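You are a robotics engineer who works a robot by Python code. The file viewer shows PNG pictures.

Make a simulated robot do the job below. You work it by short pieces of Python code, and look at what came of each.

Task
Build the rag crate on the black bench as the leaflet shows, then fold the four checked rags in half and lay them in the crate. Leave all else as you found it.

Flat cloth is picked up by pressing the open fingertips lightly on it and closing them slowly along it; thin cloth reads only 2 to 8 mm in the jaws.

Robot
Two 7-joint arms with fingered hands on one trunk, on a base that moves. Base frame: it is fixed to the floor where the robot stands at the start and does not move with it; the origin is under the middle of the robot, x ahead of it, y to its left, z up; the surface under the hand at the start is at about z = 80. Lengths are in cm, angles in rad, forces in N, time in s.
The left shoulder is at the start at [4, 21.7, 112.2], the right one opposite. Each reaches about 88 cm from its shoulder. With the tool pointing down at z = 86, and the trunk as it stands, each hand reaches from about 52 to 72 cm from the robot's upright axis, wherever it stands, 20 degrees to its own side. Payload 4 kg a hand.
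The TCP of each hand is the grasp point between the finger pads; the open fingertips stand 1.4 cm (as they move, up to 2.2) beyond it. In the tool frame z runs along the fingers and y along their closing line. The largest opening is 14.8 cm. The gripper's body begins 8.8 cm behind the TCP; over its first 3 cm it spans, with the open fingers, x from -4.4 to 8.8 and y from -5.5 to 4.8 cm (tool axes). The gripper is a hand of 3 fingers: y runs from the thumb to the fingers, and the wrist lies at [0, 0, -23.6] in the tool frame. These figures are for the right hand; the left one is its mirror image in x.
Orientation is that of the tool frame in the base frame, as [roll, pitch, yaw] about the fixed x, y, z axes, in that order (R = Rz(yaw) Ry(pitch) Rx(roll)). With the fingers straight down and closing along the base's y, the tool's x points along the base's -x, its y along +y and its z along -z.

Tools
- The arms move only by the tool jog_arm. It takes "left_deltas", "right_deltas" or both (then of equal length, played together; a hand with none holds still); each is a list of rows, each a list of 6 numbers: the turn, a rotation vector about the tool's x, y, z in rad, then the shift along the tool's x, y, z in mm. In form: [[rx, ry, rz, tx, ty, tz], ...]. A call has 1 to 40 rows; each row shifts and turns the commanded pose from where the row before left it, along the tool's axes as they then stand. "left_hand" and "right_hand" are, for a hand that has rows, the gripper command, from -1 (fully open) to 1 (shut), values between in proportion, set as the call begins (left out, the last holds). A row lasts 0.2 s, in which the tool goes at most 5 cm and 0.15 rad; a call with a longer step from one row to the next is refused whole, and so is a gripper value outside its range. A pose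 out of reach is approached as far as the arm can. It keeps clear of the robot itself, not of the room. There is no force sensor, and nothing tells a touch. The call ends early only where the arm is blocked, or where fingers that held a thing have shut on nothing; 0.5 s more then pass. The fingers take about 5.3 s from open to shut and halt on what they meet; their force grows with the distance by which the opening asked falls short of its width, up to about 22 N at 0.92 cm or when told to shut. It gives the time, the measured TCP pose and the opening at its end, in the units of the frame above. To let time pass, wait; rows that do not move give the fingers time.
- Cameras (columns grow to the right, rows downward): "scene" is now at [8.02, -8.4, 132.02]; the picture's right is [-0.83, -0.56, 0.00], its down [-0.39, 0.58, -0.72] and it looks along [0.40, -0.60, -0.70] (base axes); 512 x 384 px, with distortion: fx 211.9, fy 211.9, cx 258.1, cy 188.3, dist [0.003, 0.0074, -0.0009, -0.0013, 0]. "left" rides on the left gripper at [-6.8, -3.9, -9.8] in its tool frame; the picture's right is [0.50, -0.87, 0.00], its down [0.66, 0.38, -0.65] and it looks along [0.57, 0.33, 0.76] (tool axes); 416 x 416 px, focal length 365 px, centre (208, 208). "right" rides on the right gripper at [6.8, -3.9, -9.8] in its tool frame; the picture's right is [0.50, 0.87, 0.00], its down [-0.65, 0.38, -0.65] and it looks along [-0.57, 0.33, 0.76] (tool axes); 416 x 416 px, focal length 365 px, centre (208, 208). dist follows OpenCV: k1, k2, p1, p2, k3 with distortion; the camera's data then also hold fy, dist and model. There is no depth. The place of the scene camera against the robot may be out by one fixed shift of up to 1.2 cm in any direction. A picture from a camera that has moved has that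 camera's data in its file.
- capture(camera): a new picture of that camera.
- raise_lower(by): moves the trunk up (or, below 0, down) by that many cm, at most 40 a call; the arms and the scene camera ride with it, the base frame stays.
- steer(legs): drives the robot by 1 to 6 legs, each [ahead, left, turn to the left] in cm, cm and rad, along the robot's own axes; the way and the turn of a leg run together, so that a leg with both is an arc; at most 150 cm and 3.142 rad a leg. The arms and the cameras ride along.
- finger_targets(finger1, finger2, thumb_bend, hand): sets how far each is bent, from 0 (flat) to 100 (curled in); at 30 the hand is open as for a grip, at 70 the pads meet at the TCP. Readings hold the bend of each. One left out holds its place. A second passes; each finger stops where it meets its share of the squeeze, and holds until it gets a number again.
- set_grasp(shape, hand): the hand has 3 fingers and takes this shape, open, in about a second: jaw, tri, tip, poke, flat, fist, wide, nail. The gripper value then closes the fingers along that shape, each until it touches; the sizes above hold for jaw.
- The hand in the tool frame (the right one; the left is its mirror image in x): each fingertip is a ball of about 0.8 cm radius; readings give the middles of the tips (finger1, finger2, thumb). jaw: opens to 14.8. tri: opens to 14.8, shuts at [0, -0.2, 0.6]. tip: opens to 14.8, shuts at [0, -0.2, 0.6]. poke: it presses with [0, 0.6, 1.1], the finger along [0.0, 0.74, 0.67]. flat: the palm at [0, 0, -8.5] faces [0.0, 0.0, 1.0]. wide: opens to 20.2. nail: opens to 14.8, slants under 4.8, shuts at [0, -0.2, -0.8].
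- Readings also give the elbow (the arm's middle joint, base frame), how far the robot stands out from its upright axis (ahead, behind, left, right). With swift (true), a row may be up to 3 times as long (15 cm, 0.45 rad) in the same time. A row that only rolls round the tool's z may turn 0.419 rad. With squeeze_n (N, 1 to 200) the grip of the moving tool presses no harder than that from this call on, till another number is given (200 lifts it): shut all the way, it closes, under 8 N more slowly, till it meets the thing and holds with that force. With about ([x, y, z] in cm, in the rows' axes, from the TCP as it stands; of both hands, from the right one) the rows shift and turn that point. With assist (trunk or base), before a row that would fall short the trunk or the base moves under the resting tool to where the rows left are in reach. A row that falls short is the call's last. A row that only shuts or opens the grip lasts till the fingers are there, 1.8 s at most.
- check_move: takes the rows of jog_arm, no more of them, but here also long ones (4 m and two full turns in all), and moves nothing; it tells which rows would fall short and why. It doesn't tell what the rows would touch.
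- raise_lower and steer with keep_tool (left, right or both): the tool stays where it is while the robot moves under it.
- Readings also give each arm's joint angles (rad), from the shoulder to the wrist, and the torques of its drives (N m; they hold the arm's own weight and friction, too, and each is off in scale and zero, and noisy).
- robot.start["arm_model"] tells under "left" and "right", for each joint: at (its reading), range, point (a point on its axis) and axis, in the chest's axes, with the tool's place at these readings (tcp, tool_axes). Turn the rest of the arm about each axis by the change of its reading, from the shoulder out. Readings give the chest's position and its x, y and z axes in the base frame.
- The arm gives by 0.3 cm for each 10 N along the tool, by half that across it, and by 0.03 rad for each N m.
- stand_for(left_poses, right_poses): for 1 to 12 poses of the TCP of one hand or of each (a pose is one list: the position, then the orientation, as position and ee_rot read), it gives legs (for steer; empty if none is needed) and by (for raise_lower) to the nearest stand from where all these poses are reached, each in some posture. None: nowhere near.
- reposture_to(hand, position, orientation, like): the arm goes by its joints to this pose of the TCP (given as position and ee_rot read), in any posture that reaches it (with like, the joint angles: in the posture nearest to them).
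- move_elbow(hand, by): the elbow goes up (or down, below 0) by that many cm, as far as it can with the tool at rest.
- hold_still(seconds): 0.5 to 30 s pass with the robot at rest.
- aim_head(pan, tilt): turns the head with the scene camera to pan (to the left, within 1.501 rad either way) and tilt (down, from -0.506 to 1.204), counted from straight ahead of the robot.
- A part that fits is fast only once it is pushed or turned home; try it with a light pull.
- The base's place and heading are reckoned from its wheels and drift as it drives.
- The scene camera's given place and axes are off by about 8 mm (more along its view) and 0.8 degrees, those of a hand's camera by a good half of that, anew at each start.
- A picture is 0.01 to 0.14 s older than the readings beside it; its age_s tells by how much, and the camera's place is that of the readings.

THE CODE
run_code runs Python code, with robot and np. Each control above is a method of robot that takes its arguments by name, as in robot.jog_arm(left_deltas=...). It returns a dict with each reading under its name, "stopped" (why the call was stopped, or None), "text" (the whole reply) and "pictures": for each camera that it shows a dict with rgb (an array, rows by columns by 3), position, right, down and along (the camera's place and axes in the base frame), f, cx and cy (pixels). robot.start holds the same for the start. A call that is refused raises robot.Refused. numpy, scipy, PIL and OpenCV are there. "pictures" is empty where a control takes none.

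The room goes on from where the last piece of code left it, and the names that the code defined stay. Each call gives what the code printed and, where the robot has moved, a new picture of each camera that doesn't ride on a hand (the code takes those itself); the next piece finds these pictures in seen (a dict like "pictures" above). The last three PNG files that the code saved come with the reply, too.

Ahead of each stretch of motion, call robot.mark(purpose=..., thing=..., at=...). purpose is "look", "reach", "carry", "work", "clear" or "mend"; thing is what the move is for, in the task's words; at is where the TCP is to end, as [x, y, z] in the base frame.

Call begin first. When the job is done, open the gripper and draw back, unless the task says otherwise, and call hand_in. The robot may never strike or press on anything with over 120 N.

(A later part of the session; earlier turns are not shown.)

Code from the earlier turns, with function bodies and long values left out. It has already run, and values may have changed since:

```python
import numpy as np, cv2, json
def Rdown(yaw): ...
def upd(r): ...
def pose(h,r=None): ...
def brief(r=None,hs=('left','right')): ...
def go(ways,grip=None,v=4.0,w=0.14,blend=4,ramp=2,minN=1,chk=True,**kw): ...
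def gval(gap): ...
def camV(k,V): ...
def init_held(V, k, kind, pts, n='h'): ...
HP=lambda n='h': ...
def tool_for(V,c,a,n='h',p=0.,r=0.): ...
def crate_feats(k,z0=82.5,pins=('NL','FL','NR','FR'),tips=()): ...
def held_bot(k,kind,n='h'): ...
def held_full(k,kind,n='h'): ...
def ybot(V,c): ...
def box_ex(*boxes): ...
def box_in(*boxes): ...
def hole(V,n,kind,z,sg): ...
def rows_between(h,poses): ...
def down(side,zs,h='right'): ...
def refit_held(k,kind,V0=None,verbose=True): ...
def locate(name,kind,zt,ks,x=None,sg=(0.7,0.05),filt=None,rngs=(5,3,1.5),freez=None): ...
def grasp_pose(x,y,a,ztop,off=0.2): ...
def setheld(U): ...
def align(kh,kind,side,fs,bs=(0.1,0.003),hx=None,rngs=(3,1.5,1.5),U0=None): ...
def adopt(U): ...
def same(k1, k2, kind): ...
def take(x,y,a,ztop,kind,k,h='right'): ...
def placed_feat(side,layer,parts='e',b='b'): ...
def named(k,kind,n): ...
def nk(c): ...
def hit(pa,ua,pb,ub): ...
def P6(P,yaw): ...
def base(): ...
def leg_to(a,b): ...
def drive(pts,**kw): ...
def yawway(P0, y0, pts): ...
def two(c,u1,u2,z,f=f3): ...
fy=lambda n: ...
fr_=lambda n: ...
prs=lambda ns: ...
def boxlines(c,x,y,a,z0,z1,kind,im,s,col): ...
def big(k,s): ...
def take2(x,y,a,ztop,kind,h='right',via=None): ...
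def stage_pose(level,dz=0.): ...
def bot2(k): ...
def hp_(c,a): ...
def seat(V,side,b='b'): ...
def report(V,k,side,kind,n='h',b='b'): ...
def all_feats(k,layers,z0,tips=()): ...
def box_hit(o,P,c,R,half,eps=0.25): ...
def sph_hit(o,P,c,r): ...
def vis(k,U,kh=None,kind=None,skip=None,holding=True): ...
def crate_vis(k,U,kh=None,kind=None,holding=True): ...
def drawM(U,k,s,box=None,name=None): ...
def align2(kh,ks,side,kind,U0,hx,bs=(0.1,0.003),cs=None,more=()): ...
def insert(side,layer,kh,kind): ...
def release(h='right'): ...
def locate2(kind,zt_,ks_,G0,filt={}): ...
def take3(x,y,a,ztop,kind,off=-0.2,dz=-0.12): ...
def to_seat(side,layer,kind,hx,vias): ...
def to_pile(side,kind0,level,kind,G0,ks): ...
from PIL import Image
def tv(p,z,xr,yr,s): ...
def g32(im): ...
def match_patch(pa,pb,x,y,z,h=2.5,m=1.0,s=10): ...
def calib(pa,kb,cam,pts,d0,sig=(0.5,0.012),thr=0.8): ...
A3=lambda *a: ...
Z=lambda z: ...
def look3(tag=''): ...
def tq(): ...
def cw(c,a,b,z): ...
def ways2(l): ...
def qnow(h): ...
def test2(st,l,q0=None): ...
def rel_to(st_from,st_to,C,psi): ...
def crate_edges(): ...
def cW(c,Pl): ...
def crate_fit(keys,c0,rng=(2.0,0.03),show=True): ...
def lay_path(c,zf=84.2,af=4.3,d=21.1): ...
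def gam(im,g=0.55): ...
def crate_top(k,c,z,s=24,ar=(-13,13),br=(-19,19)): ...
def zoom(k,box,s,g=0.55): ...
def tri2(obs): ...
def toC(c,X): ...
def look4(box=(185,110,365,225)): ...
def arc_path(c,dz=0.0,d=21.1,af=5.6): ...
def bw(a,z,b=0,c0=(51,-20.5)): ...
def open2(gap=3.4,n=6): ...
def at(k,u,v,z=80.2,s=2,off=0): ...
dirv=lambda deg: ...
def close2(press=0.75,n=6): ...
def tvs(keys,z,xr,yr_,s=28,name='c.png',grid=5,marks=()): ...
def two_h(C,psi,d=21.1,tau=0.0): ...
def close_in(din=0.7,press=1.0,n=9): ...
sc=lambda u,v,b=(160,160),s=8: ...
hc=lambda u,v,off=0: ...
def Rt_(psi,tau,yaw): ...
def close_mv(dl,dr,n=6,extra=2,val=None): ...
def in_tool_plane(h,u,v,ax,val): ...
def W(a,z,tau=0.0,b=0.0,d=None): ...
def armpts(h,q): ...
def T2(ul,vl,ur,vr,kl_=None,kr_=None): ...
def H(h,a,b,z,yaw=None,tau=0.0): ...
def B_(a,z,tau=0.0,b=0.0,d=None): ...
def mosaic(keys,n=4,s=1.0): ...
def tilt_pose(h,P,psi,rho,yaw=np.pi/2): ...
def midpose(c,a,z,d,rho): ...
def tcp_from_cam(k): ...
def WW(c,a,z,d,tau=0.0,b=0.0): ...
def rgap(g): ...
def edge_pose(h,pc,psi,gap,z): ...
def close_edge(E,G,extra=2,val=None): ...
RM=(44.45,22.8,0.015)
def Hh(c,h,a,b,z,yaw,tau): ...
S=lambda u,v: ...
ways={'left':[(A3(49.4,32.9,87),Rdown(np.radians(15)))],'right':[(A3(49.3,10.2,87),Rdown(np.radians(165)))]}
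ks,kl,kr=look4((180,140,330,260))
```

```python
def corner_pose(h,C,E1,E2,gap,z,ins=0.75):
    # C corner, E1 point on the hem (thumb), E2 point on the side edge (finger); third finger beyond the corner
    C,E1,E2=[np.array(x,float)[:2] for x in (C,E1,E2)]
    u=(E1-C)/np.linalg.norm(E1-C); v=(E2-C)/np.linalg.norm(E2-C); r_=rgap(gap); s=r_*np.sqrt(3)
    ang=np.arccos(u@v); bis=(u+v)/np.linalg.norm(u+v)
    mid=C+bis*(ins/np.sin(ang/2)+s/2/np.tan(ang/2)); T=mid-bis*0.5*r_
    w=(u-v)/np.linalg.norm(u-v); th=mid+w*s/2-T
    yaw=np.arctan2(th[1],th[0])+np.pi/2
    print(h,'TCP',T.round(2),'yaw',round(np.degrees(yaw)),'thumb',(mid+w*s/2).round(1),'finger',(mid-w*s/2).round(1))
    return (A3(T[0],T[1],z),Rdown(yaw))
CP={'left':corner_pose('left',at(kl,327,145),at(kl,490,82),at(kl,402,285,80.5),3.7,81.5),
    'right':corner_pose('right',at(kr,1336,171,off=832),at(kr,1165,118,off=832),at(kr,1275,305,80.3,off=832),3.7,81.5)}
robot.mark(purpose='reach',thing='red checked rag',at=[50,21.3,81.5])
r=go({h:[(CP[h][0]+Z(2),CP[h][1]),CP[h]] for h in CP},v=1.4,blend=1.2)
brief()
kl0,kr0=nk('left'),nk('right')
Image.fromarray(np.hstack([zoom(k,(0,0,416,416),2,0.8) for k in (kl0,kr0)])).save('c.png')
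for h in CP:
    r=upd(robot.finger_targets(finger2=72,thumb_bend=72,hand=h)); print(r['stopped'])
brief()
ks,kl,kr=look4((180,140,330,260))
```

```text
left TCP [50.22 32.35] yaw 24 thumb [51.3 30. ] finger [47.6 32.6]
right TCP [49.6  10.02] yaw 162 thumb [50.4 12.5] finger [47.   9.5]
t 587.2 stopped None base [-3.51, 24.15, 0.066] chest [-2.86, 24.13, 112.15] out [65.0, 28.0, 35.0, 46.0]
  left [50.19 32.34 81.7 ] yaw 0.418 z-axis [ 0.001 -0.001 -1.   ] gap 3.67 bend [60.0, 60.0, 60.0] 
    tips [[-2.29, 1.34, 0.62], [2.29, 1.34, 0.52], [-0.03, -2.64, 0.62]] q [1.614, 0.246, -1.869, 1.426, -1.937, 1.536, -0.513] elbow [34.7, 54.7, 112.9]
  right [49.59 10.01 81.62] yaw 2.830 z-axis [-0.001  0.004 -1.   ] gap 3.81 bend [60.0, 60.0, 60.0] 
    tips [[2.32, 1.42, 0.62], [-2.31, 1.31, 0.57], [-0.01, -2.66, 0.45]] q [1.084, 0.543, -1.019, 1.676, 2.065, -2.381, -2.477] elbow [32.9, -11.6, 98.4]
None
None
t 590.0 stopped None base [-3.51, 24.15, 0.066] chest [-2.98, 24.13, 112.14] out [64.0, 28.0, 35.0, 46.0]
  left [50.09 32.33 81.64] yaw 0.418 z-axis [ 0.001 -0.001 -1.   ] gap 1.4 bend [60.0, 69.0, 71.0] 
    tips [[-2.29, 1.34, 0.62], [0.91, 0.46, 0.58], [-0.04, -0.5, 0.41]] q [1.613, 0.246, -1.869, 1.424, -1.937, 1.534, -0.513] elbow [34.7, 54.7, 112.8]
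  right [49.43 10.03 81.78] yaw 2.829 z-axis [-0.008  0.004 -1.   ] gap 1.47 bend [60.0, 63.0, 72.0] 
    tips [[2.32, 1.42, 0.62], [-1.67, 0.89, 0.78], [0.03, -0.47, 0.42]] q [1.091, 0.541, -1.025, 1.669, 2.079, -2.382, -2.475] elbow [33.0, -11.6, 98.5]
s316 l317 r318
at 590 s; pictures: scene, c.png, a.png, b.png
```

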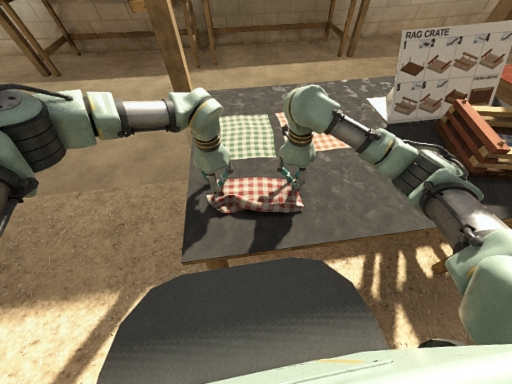

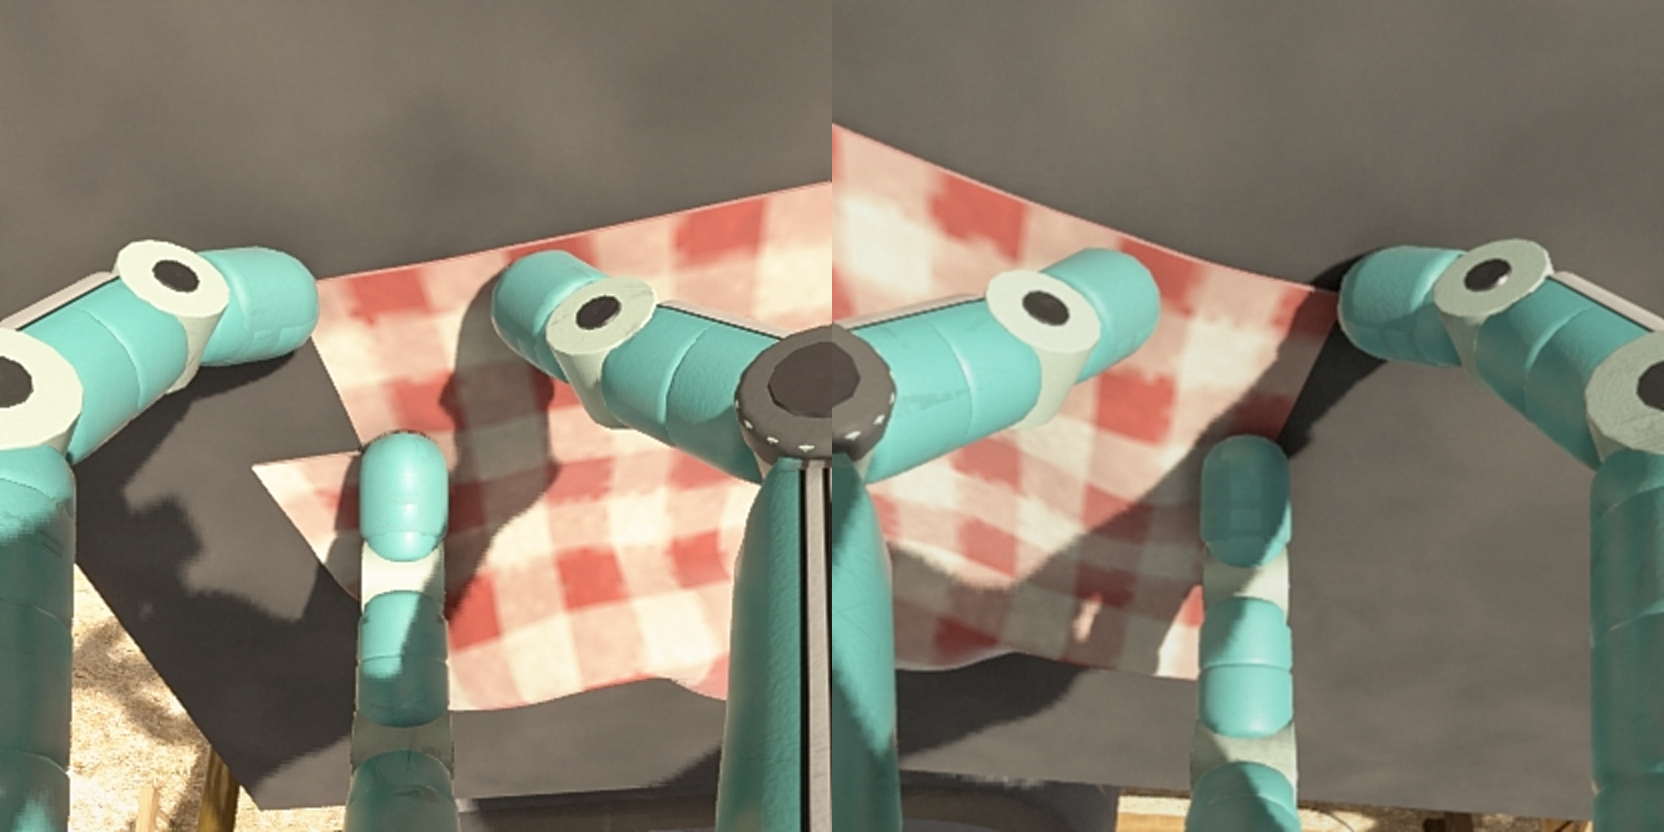

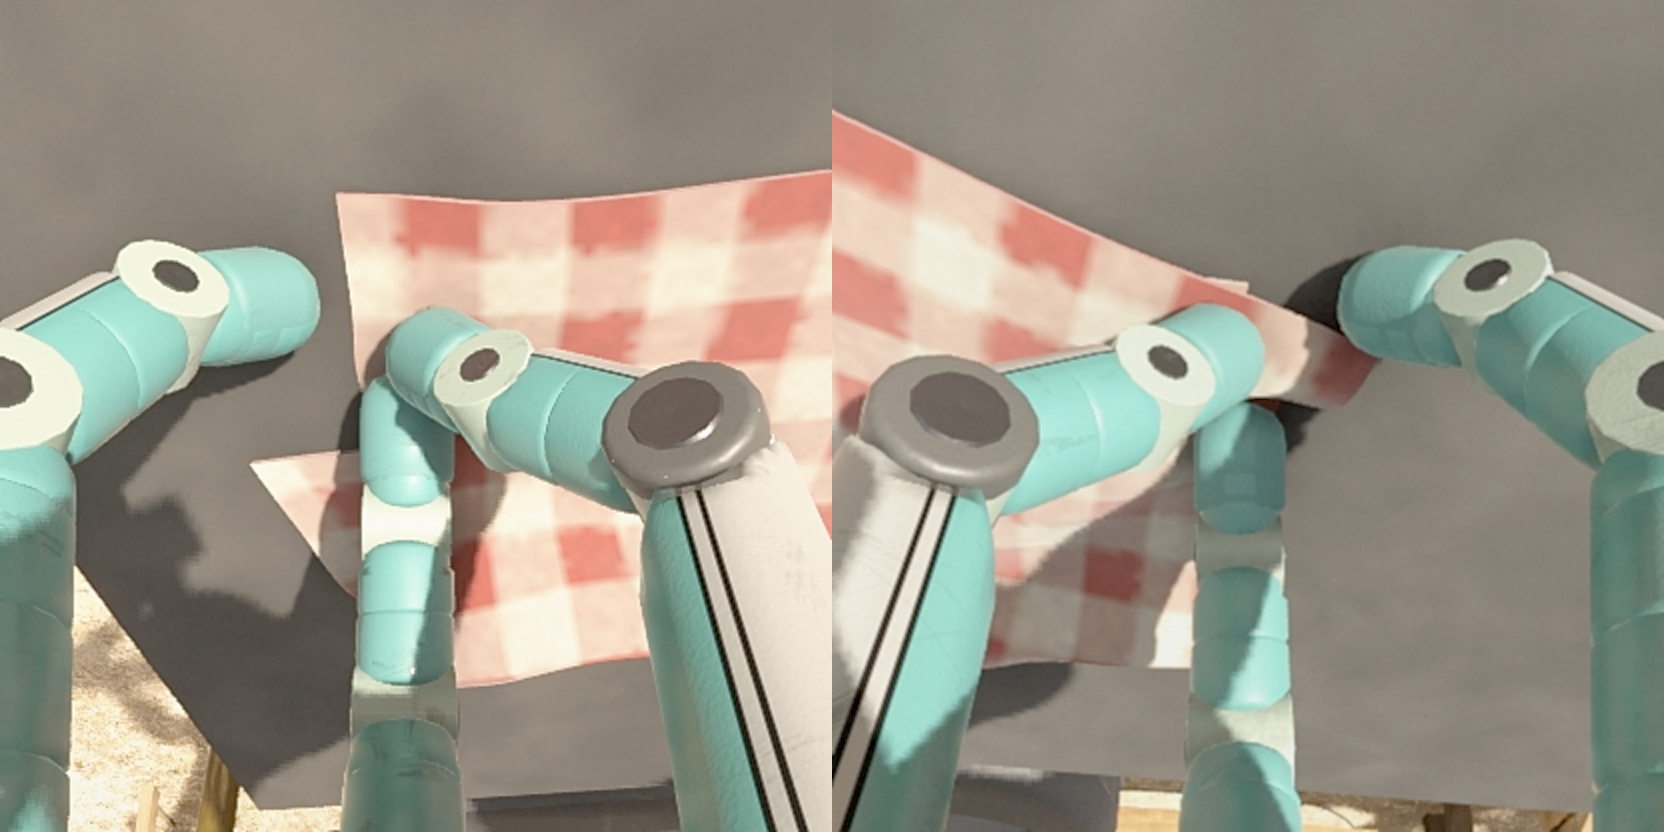

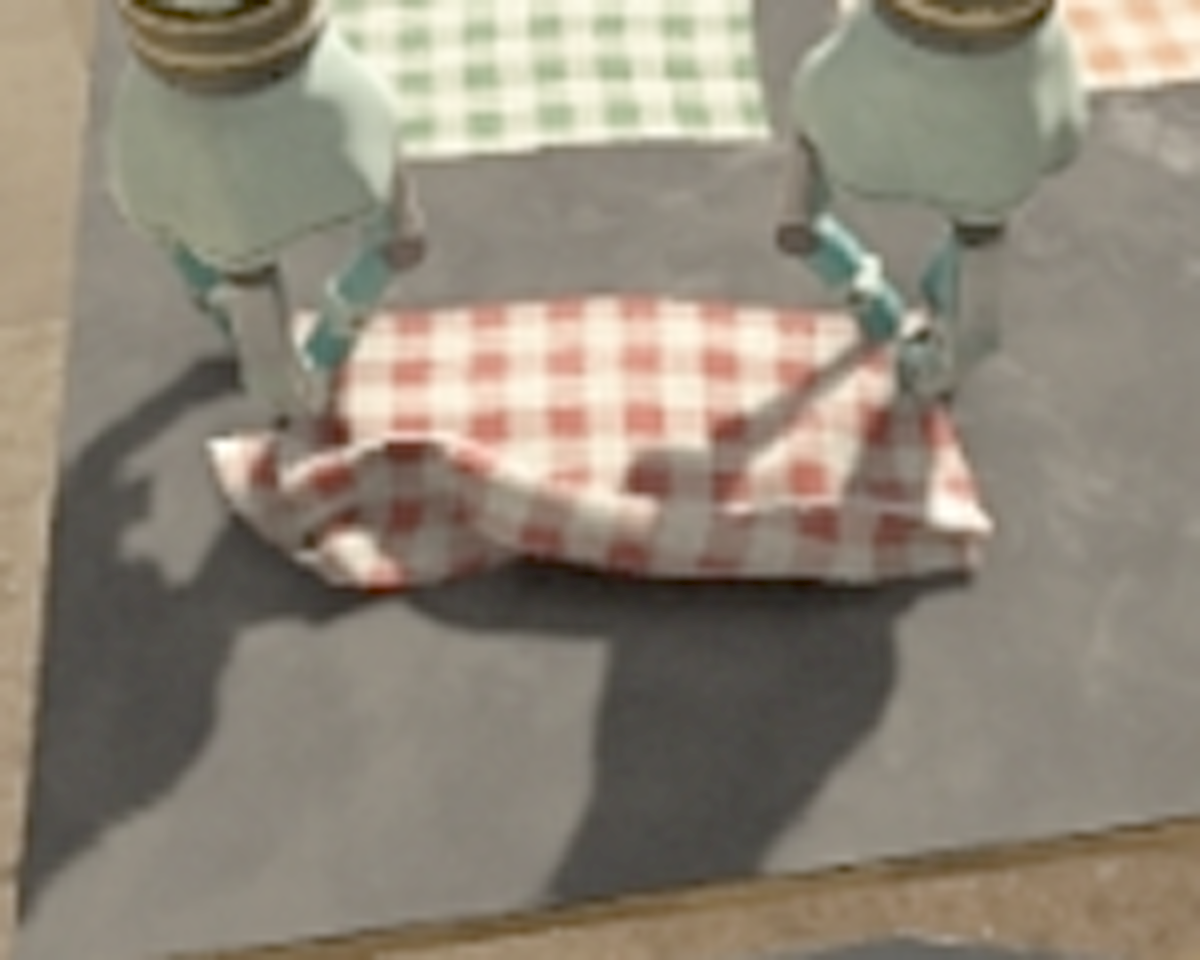

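```python
robot.mark(purpose='mend',thing='red checked rag',at=[51,31.5,81.3])
cp=corner_pose('left',at(kl,337,193),at(kl,600,197),at(kl,358,375),4.3,81.28,ins=0.7)
P0,R0=pose('left')
r=go({'left':[(P0+Z(1.3),R0),(cp[0]+Z(1.6),cp[1]),cp]},grip={'left':gval(4.3)},v=0.6,blend=0.6,minN=9)
brief()
kl0=nk('left')
r=upd(robot.finger_targets(finger2=72,thumb_bend=72,hand='left')); print(r['stopped'])
brief()
ks,kl,kr=look4((180,140,330,260))
Image.fromarray(zoom(kl0,(0,0,416,416),2,0.8)).save('c.png')
```

```text
left TCP [51.53 31.57] yaw 10 thumb [52.  28.7] finger [48.8 32.6]
t 592.2 stopped None base [-3.51, 24.15, 0.068] chest [-2.98, 24.12, 112.14] out [65.0, 28.0, 34.0, 46.0]
  left [51.62 31.55 81.66] yaw 0.177 z-axis [-0.004 -0.    -1.   ] gap 4.34 bend [58.0, 58.0, 58.0] 
    tips [[-2.63, 1.45, 0.6], [2.68, 1.48, 0.66], [0.0, -2.9, 0.63]] q [1.618, 0.197, -1.888, 1.326, -1.892, 1.524, -0.81] elbow [35.1, 53.0, 113.0]
  right [49.46 10.   81.69] yaw 2.830 z-axis [-0.005  0.001 -1.   ] gap 1.47 bend [60.0, 67.0, 71.0] 
    tips [[2.32, 1.42, 0.62], [-1.24, 0.56, 0.67], [-0.01, -0.53, 0.51]] q [1.087, 0.541, -1.025, 1.67, 2.073, -2.382, -2.475] elbow [33.0, -11.6, 98.5]
None
t 594.1 stopped None base [-3.51, 24.15, 0.068] chest [-3.07, 24.14, 112.15] out [65.0, 28.0, 33.0, 46.0]
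  left [51.47 31.62 81.87] yaw 0.177 z-axis [-0.012  0.001 -1.   ] gap 2.06 bend [58.0, 59.0, 69.0] 
    tips [[-2.63, 1.45, 0.6], [2.4, 1.4, 0.74], [-0.01, -1.07, 0.6]] q [1.62, 0.194, -1.89, 1.318, -1.883, 1.536, -0.822] elbow [35.1, 52.91, 113.1]
  right [49.47 10.02 81.66] yaw 2.830 z-axis [-0.003  0.    -1.   ] gap 1.5 bend [60.0, 67.0, 71.0] 
    tips [[2.32, 1.42, 0.62], [-1.09, 0.59, 0.62], [-0.01, -0.53, 0.51]] q [1.086, 0.539, -1.023, 1.667, 2.07, -2.382, -2.478] elbow [33.0, -11.5, 98.4]
s320 l321 r322
at 594 s; pictures: scene, a.png, b.png, c.png
```

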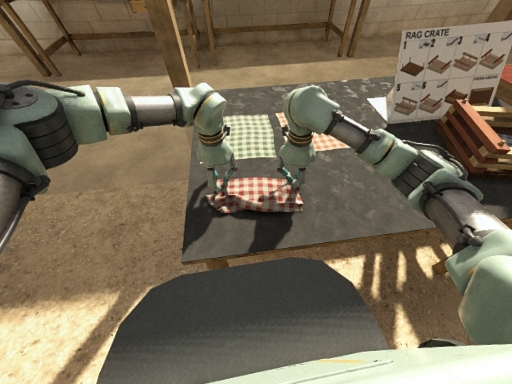

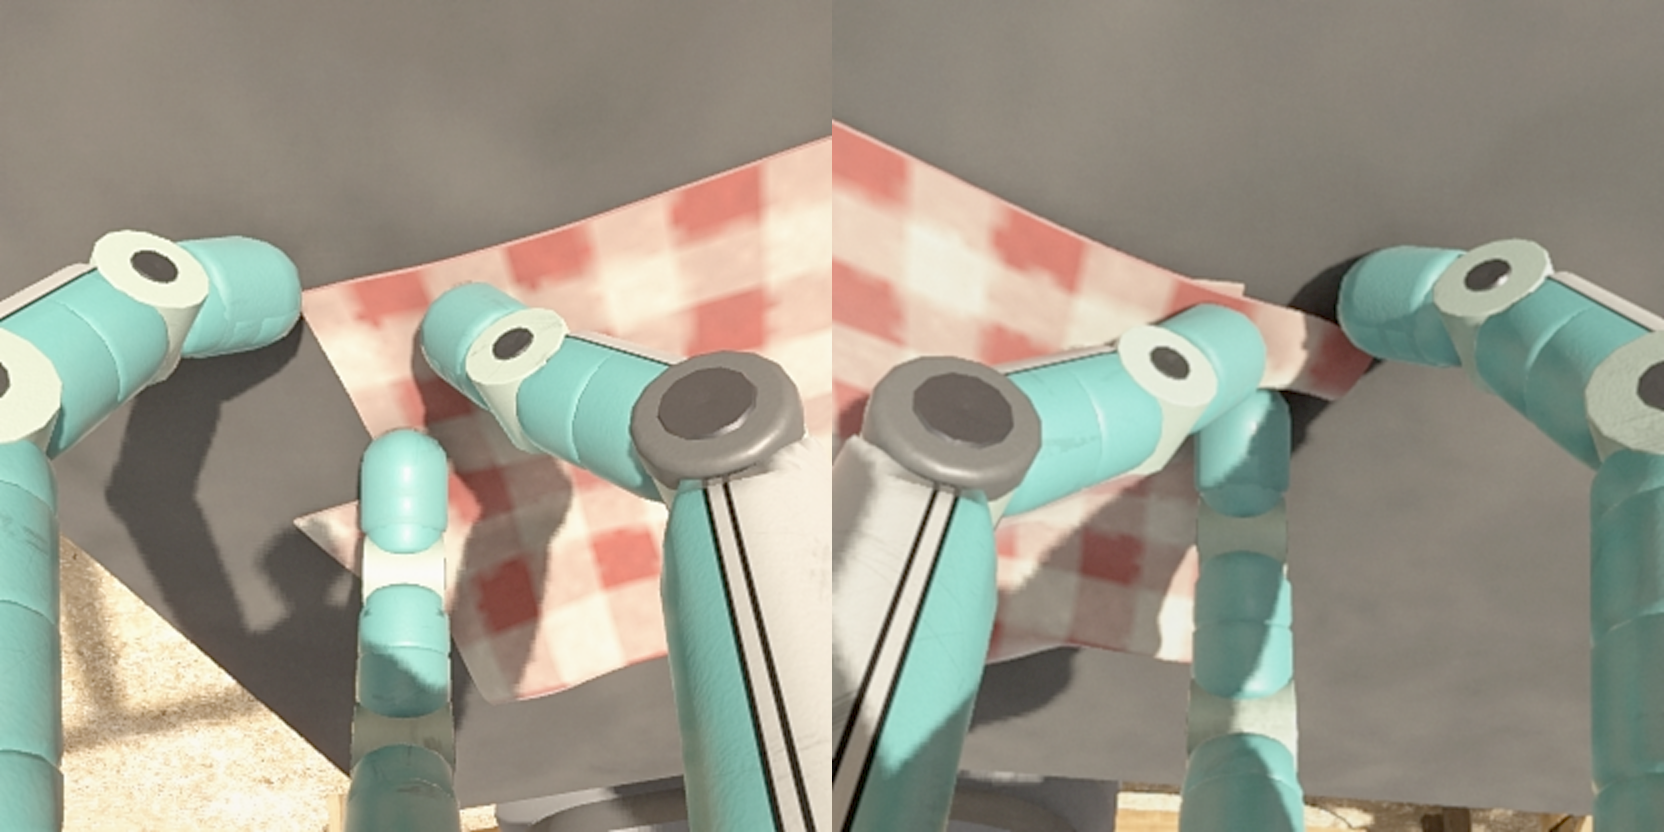

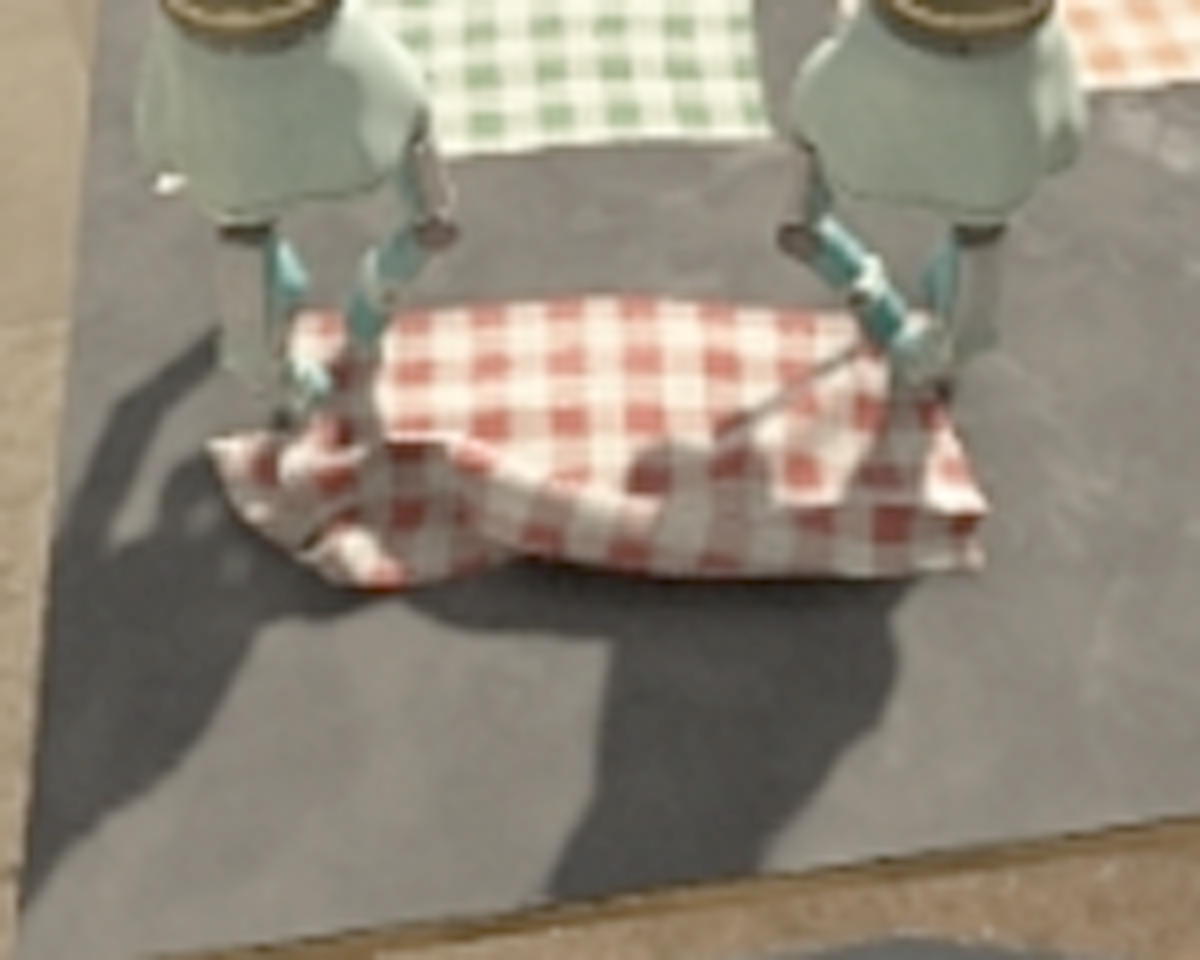

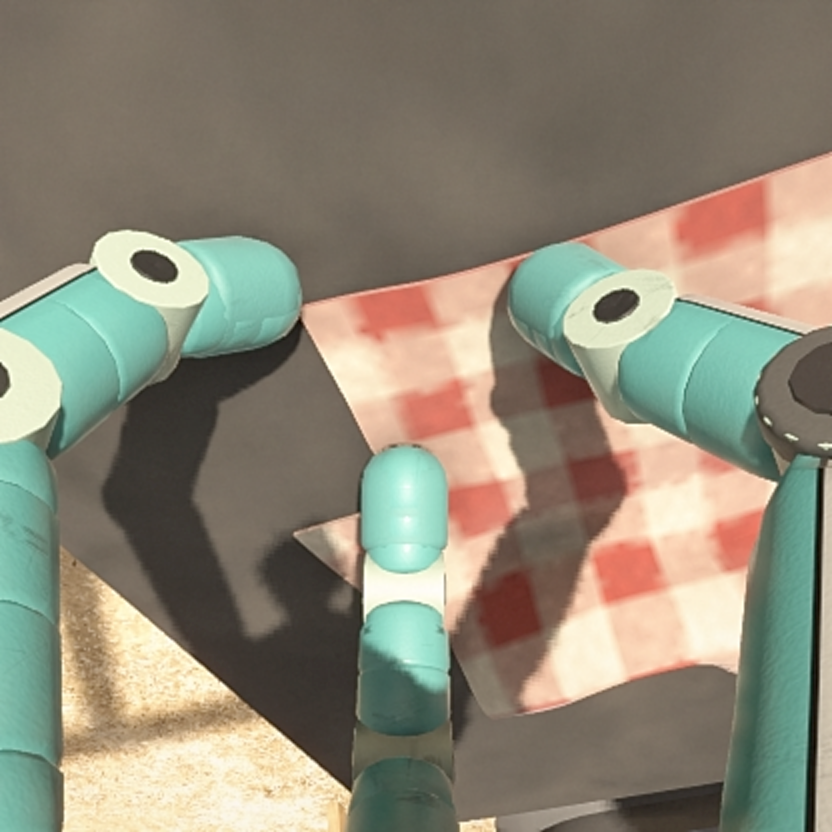

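```python
P0,R0=pose('left'); Pr,Rr=pose('right')
cp=(A3(cp[0][0],cp[0][1]-0.05,81.5),cp[1])
r=go({'left':[(cp[0]+Z(1.2),cp[1]),cp],'right':[(Pr+A3(0.3,2.2,2.0),Rr)]},grip={'left':gval(4.3)},v=0.5,blend=0.3,minN=7)
brief()
kl0=nk('left')
r=upd(robot.finger_targets(finger2=72,thumb_bend=72,hand='left')); print(r['stopped'])
brief()
ks,kl,kr=look4((180,140,330,260))
Image.fromarray(zoom(kl0,(0,0,416,416),2,0.8)).save('c.png')
```

```text
t 596.5 stopped None base [-3.51, 24.16, 0.068] chest [-2.91, 24.15, 112.15] out [65.0, 28.0, 34.0, 45.0]
  left [51.86 31.53 81.56] yaw 0.168 z-axis [ 0.023 -0.009 -1.   ] gap 4.23 bend [59.0, 61.0, 59.0] 
    tips [[-2.42, 1.45, 0.7], [2.21, 1.16, 0.37], [0.07, -2.81, 0.46]] q [1.616, 0.208, -1.885, 1.351, -1.913, 1.499, -0.785] elbow [35.0, 53.4, 112.9]
  right [49.88 12.2  83.46] yaw 2.830 z-axis [-0.002 -0.001 -1.   ] gap 1.57 bend [60.0, 69.0, 70.0] 
    tips [[2.32, 1.42, 0.62], [-0.67, 0.53, 0.65], [-0.06, -0.64, 0.51]] q [1.154, 0.499, -1.068, 1.649, 2.115, -2.389, -2.424] elbow [34.3, -10.0, 100.0]
None
t 598.4 stopped None base [-3.51, 24.14, 0.066] chest [-3.01, 24.06, 112.15] out [65.0, 28.0, 34.0, 45.0]
  left [51.73 31.19 81.85] yaw 0.170 z-axis [ 0.017 -0.015 -1.   ] gap 3.11 bend [56.0, 61.0, 67.0] 
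    tips [[-2.97, 1.74, 0.73], [1.88, 1.42, 0.71], [-0.04, -1.87, 0.82]] q [1.618, 0.206, -1.881, 1.347, -1.902, 1.504, -0.791] elbow [35.0, 53.3, 113.0]
  right [49.82 12.11 83.48] yaw 2.830 z-axis [-0.002  0.001 -1.   ] gap 1.61 bend [60.0, 69.0, 70.0] 
    tips [[2.32, 1.42, 0.62], [-0.67, 0.53, 0.65], [-0.06, -0.64, 0.51]] q [1.154, 0.499, -1.068, 1.649, 2.115, -2.389, -2.424] elbow [34.3, -10.1, 100.0]
s324 l325 r326
at 599 s; pictures: scene, a.png, b.png, c.png
```

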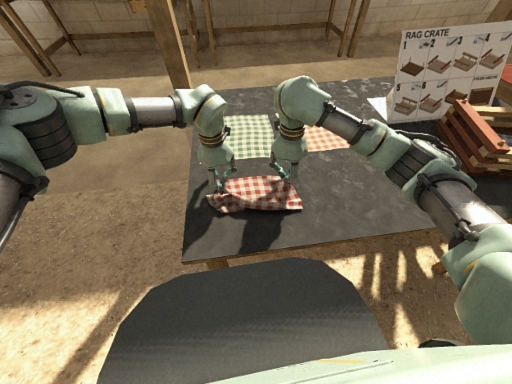

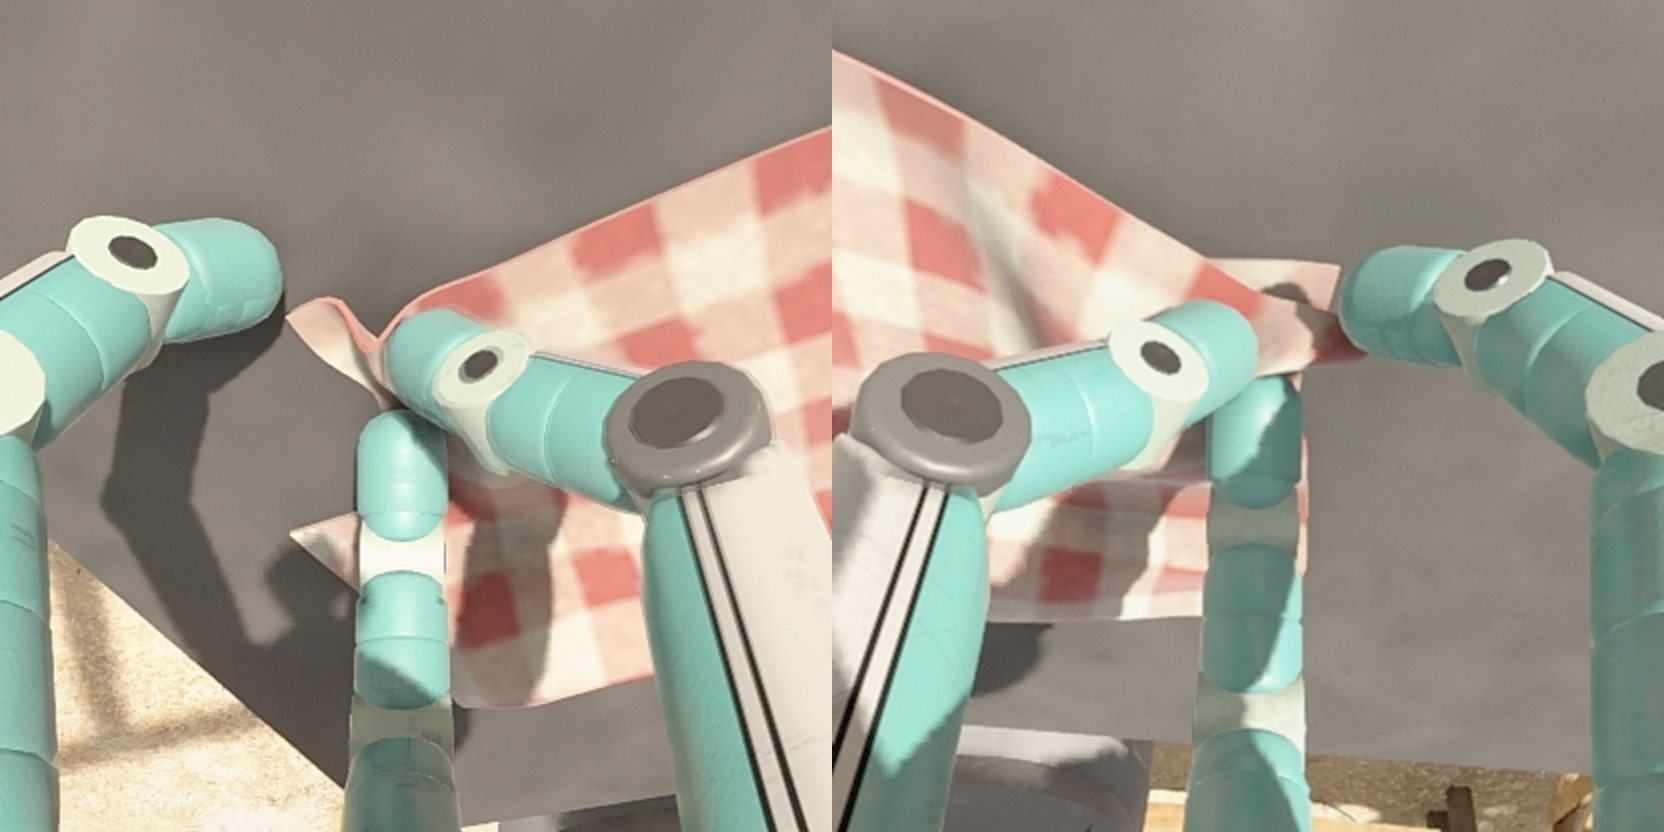

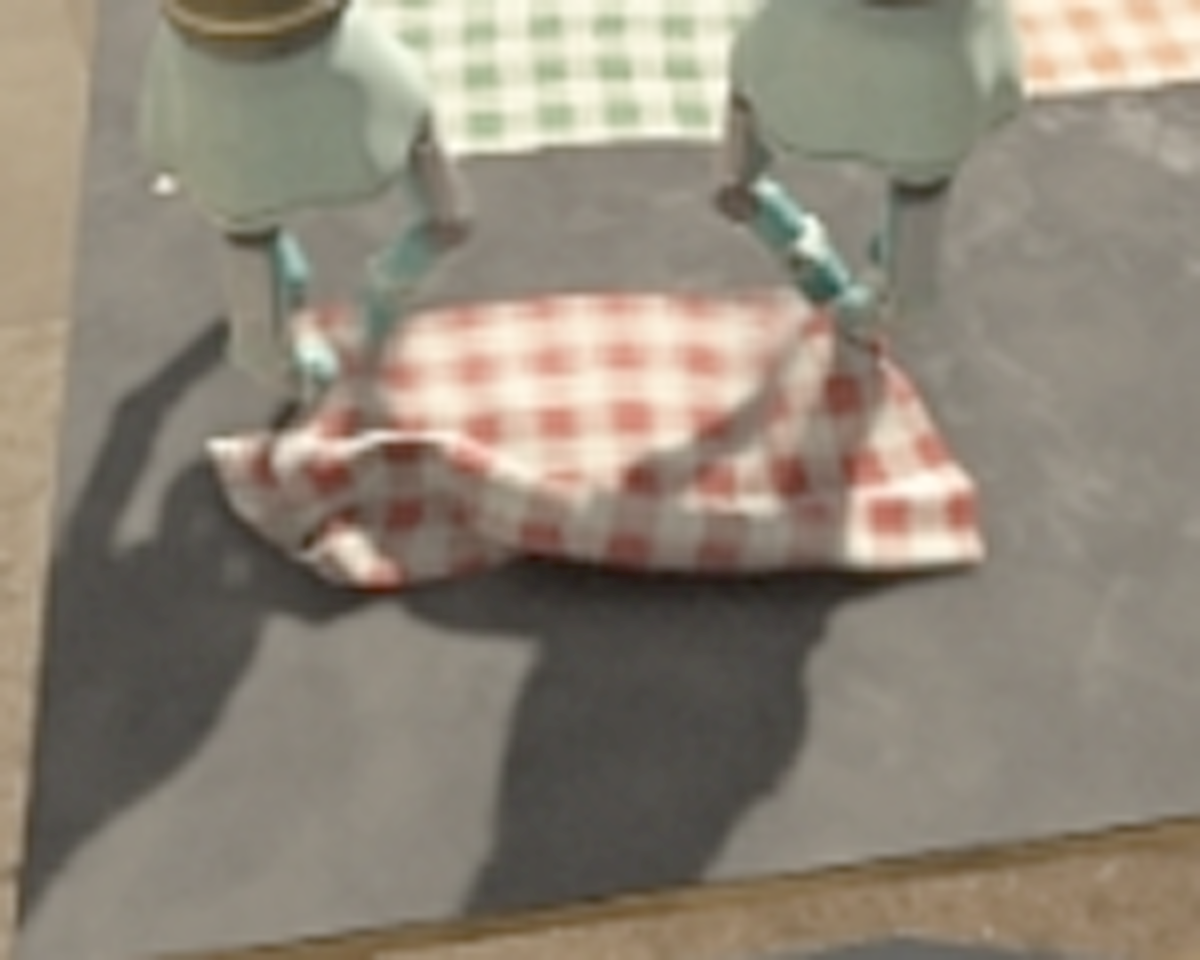

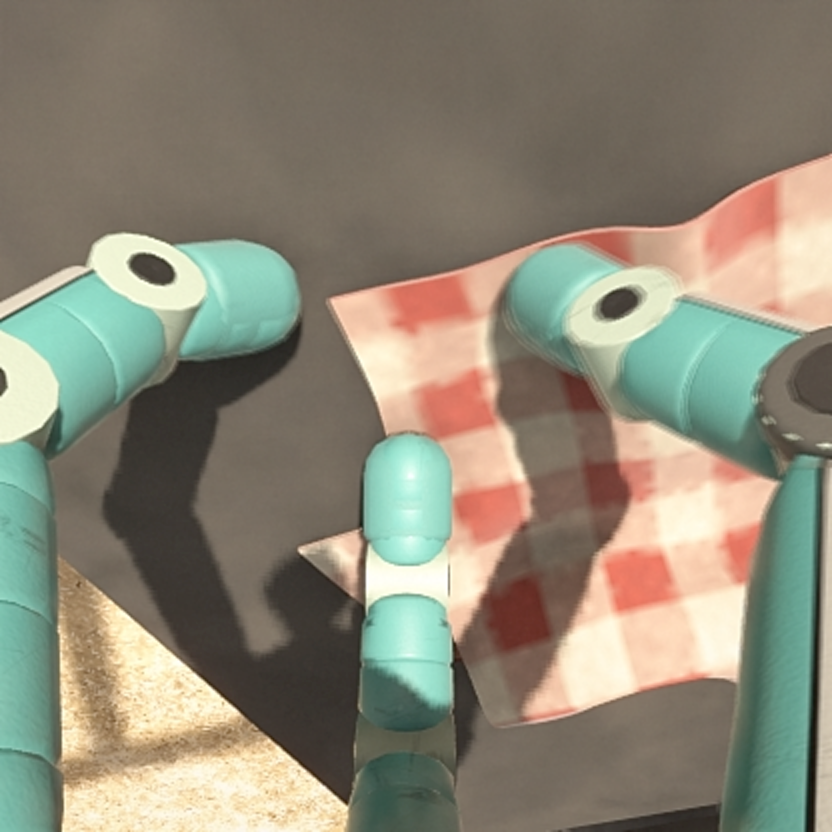

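```python
robot.mark(purpose='mend',thing='red checked rag',at=[50.5,21.8,86])
rows=[[0,0,0,0,0,-2.5]]*3+[[0,0,0,0,0,-1.5]]*3+[[0,0,0,0,0,-4]]*2+[[0,0,0,0,0,-10]]*3
r=upd(robot.jog_arm(left_deltas=rows,right_deltas=[[0]*6]*6+[[0,0,0,0,0,-2]]*2+[[0,0,0,0,0,-7]]*3)); print(r['stopped'])
brief()
ks,kl,kr=look4((180,130,330,250))
```

```text
None
t 602.2 stopped None base [-3.51, 24.15, 0.066] chest [-2.74, 24.14, 112.14] out [65.0, 28.0, 34.0, 45.0]
  left [51.68 31.49 85.79] yaw 0.168 z-axis [ 0.017 -0.004 -1.   ] gap 2.24 bend [56.0, 70.0, 70.0] 
    tips [[-2.95, 1.56, 0.72], [0.67, 0.49, 0.45], [-0.03, -0.57, 0.42]] q [1.696, 0.216, -1.871, 1.382, -1.873, 1.564, -0.806] elbow [34.7, 53.7, 115.9]
  right [49.91 12.17 85.93] yaw 2.830 z-axis [-0.004 -0.    -1.   ] gap 1.61 bend [60.0, 69.0, 69.0] 
    tips [[2.32, 1.42, 0.62], [-0.67, 0.53, 0.65], [-0.06, -0.64, 0.51]] q [1.225, 0.515, -1.103, 1.665, 2.192, -2.396, -2.384] elbow [34.9, -10.5, 102.3]
s327 l328 r329
at 602 s; pictures: scene, a.png, b.png
```

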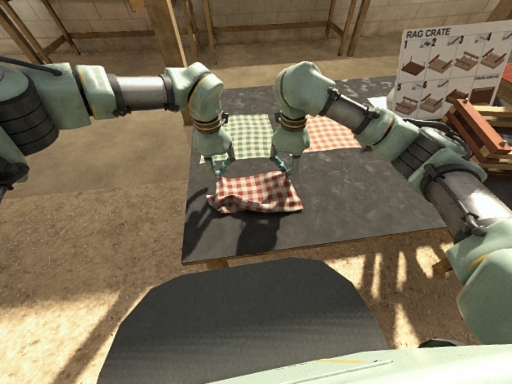

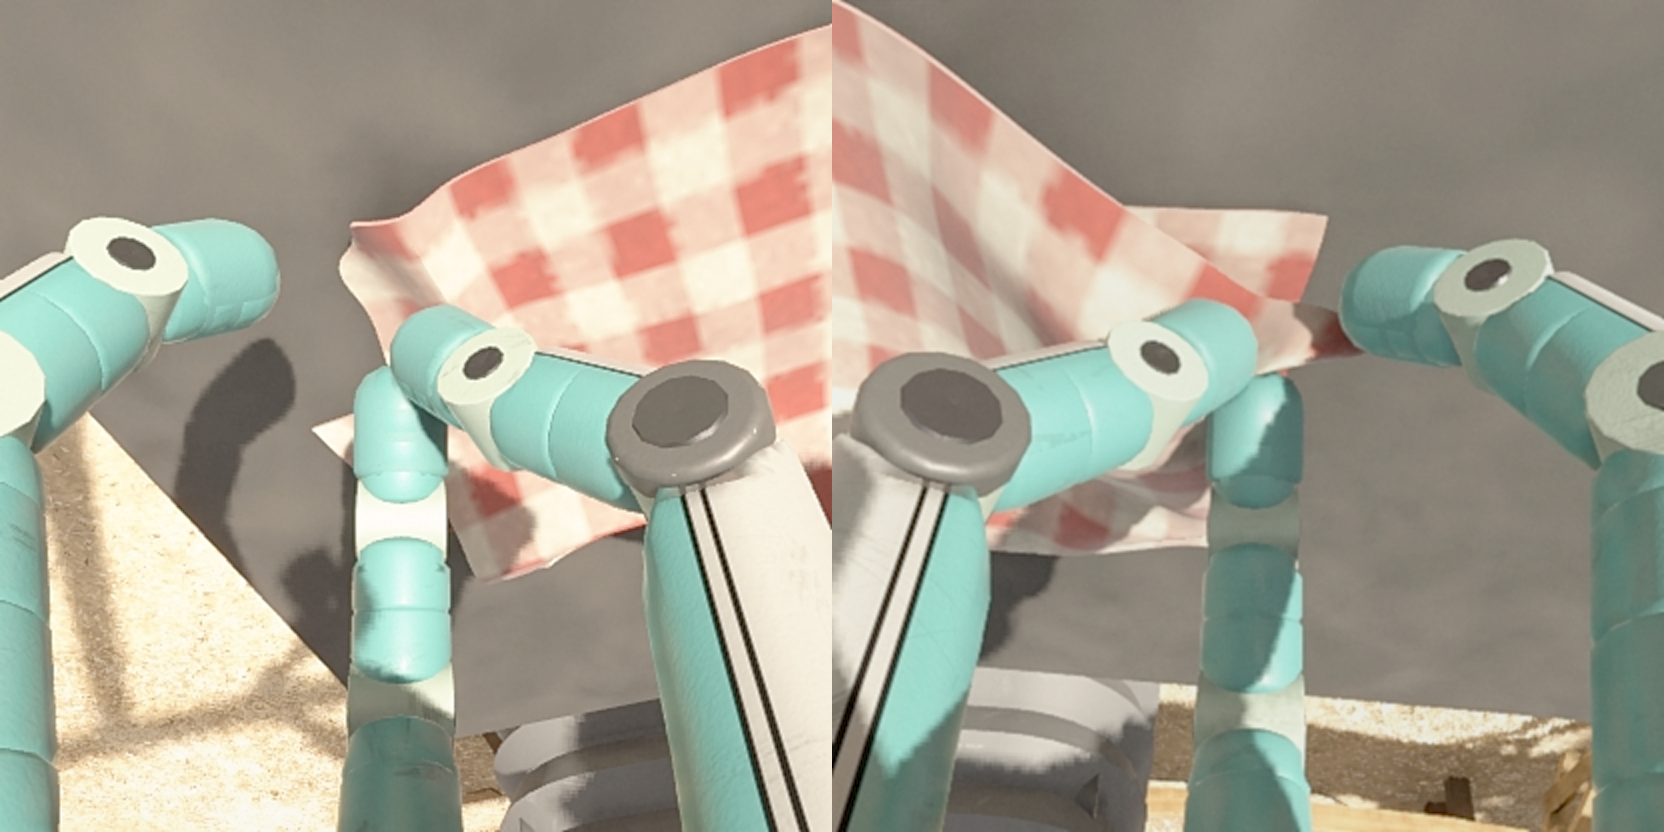

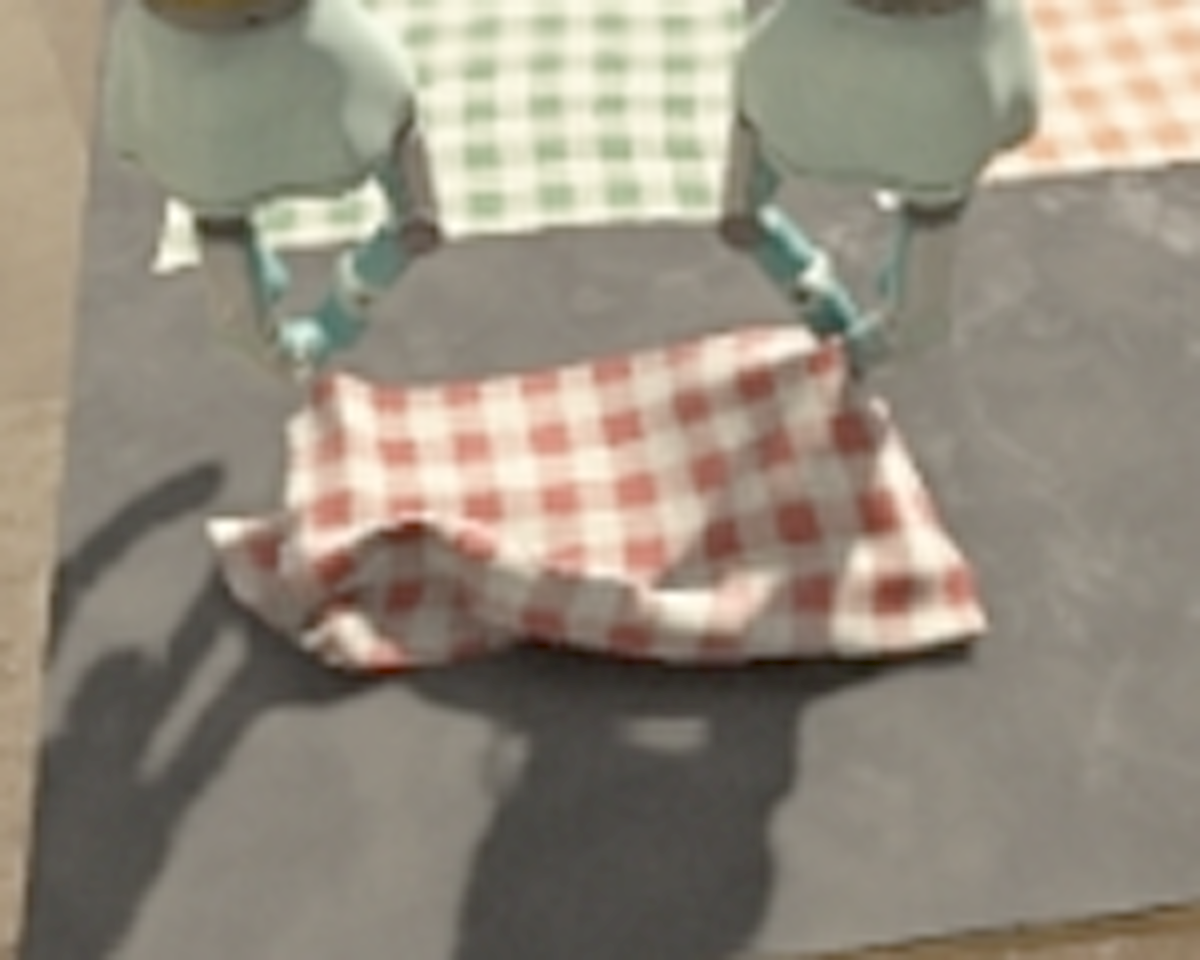

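```python
ks,kl,kr=look3(); brief()
```

```text
s330 l331 r332
t 602.2 stopped None base [-3.51, 24.15, 0.066] chest [-2.74, 24.14, 112.14] out [65.0, 28.0, 34.0, 45.0]
  left [51.68 31.49 85.79] yaw 0.168 z-axis [ 0.017 -0.004 -1.   ] gap 2.24 bend [56.0, 70.0, 70.0] 
    tips [[-2.95, 1.56, 0.72], [0.67, 0.49, 0.45], [-0.03, -0.57, 0.42]] q [1.696, 0.216, -1.871, 1.382, -1.873, 1.564, -0.806] elbow [34.7, 53.7, 115.9]
  right [49.91 12.17 85.93] yaw 2.830 z-axis [-0.004 -0.    -1.   ] gap 1.61 bend [60.0, 69.0, 69.0] 
    tips [[2.32, 1.42, 0.62], [-0.67, 0.53, 0.65], [-0.06, -0.64, 0.51]] q [1.225, 0.515, -1.103, 1.665, 2.192, -2.396, -2.384] elbow [34.9, -10.5, 102.3]
at 602 s; pictures: a.png, b.png
```

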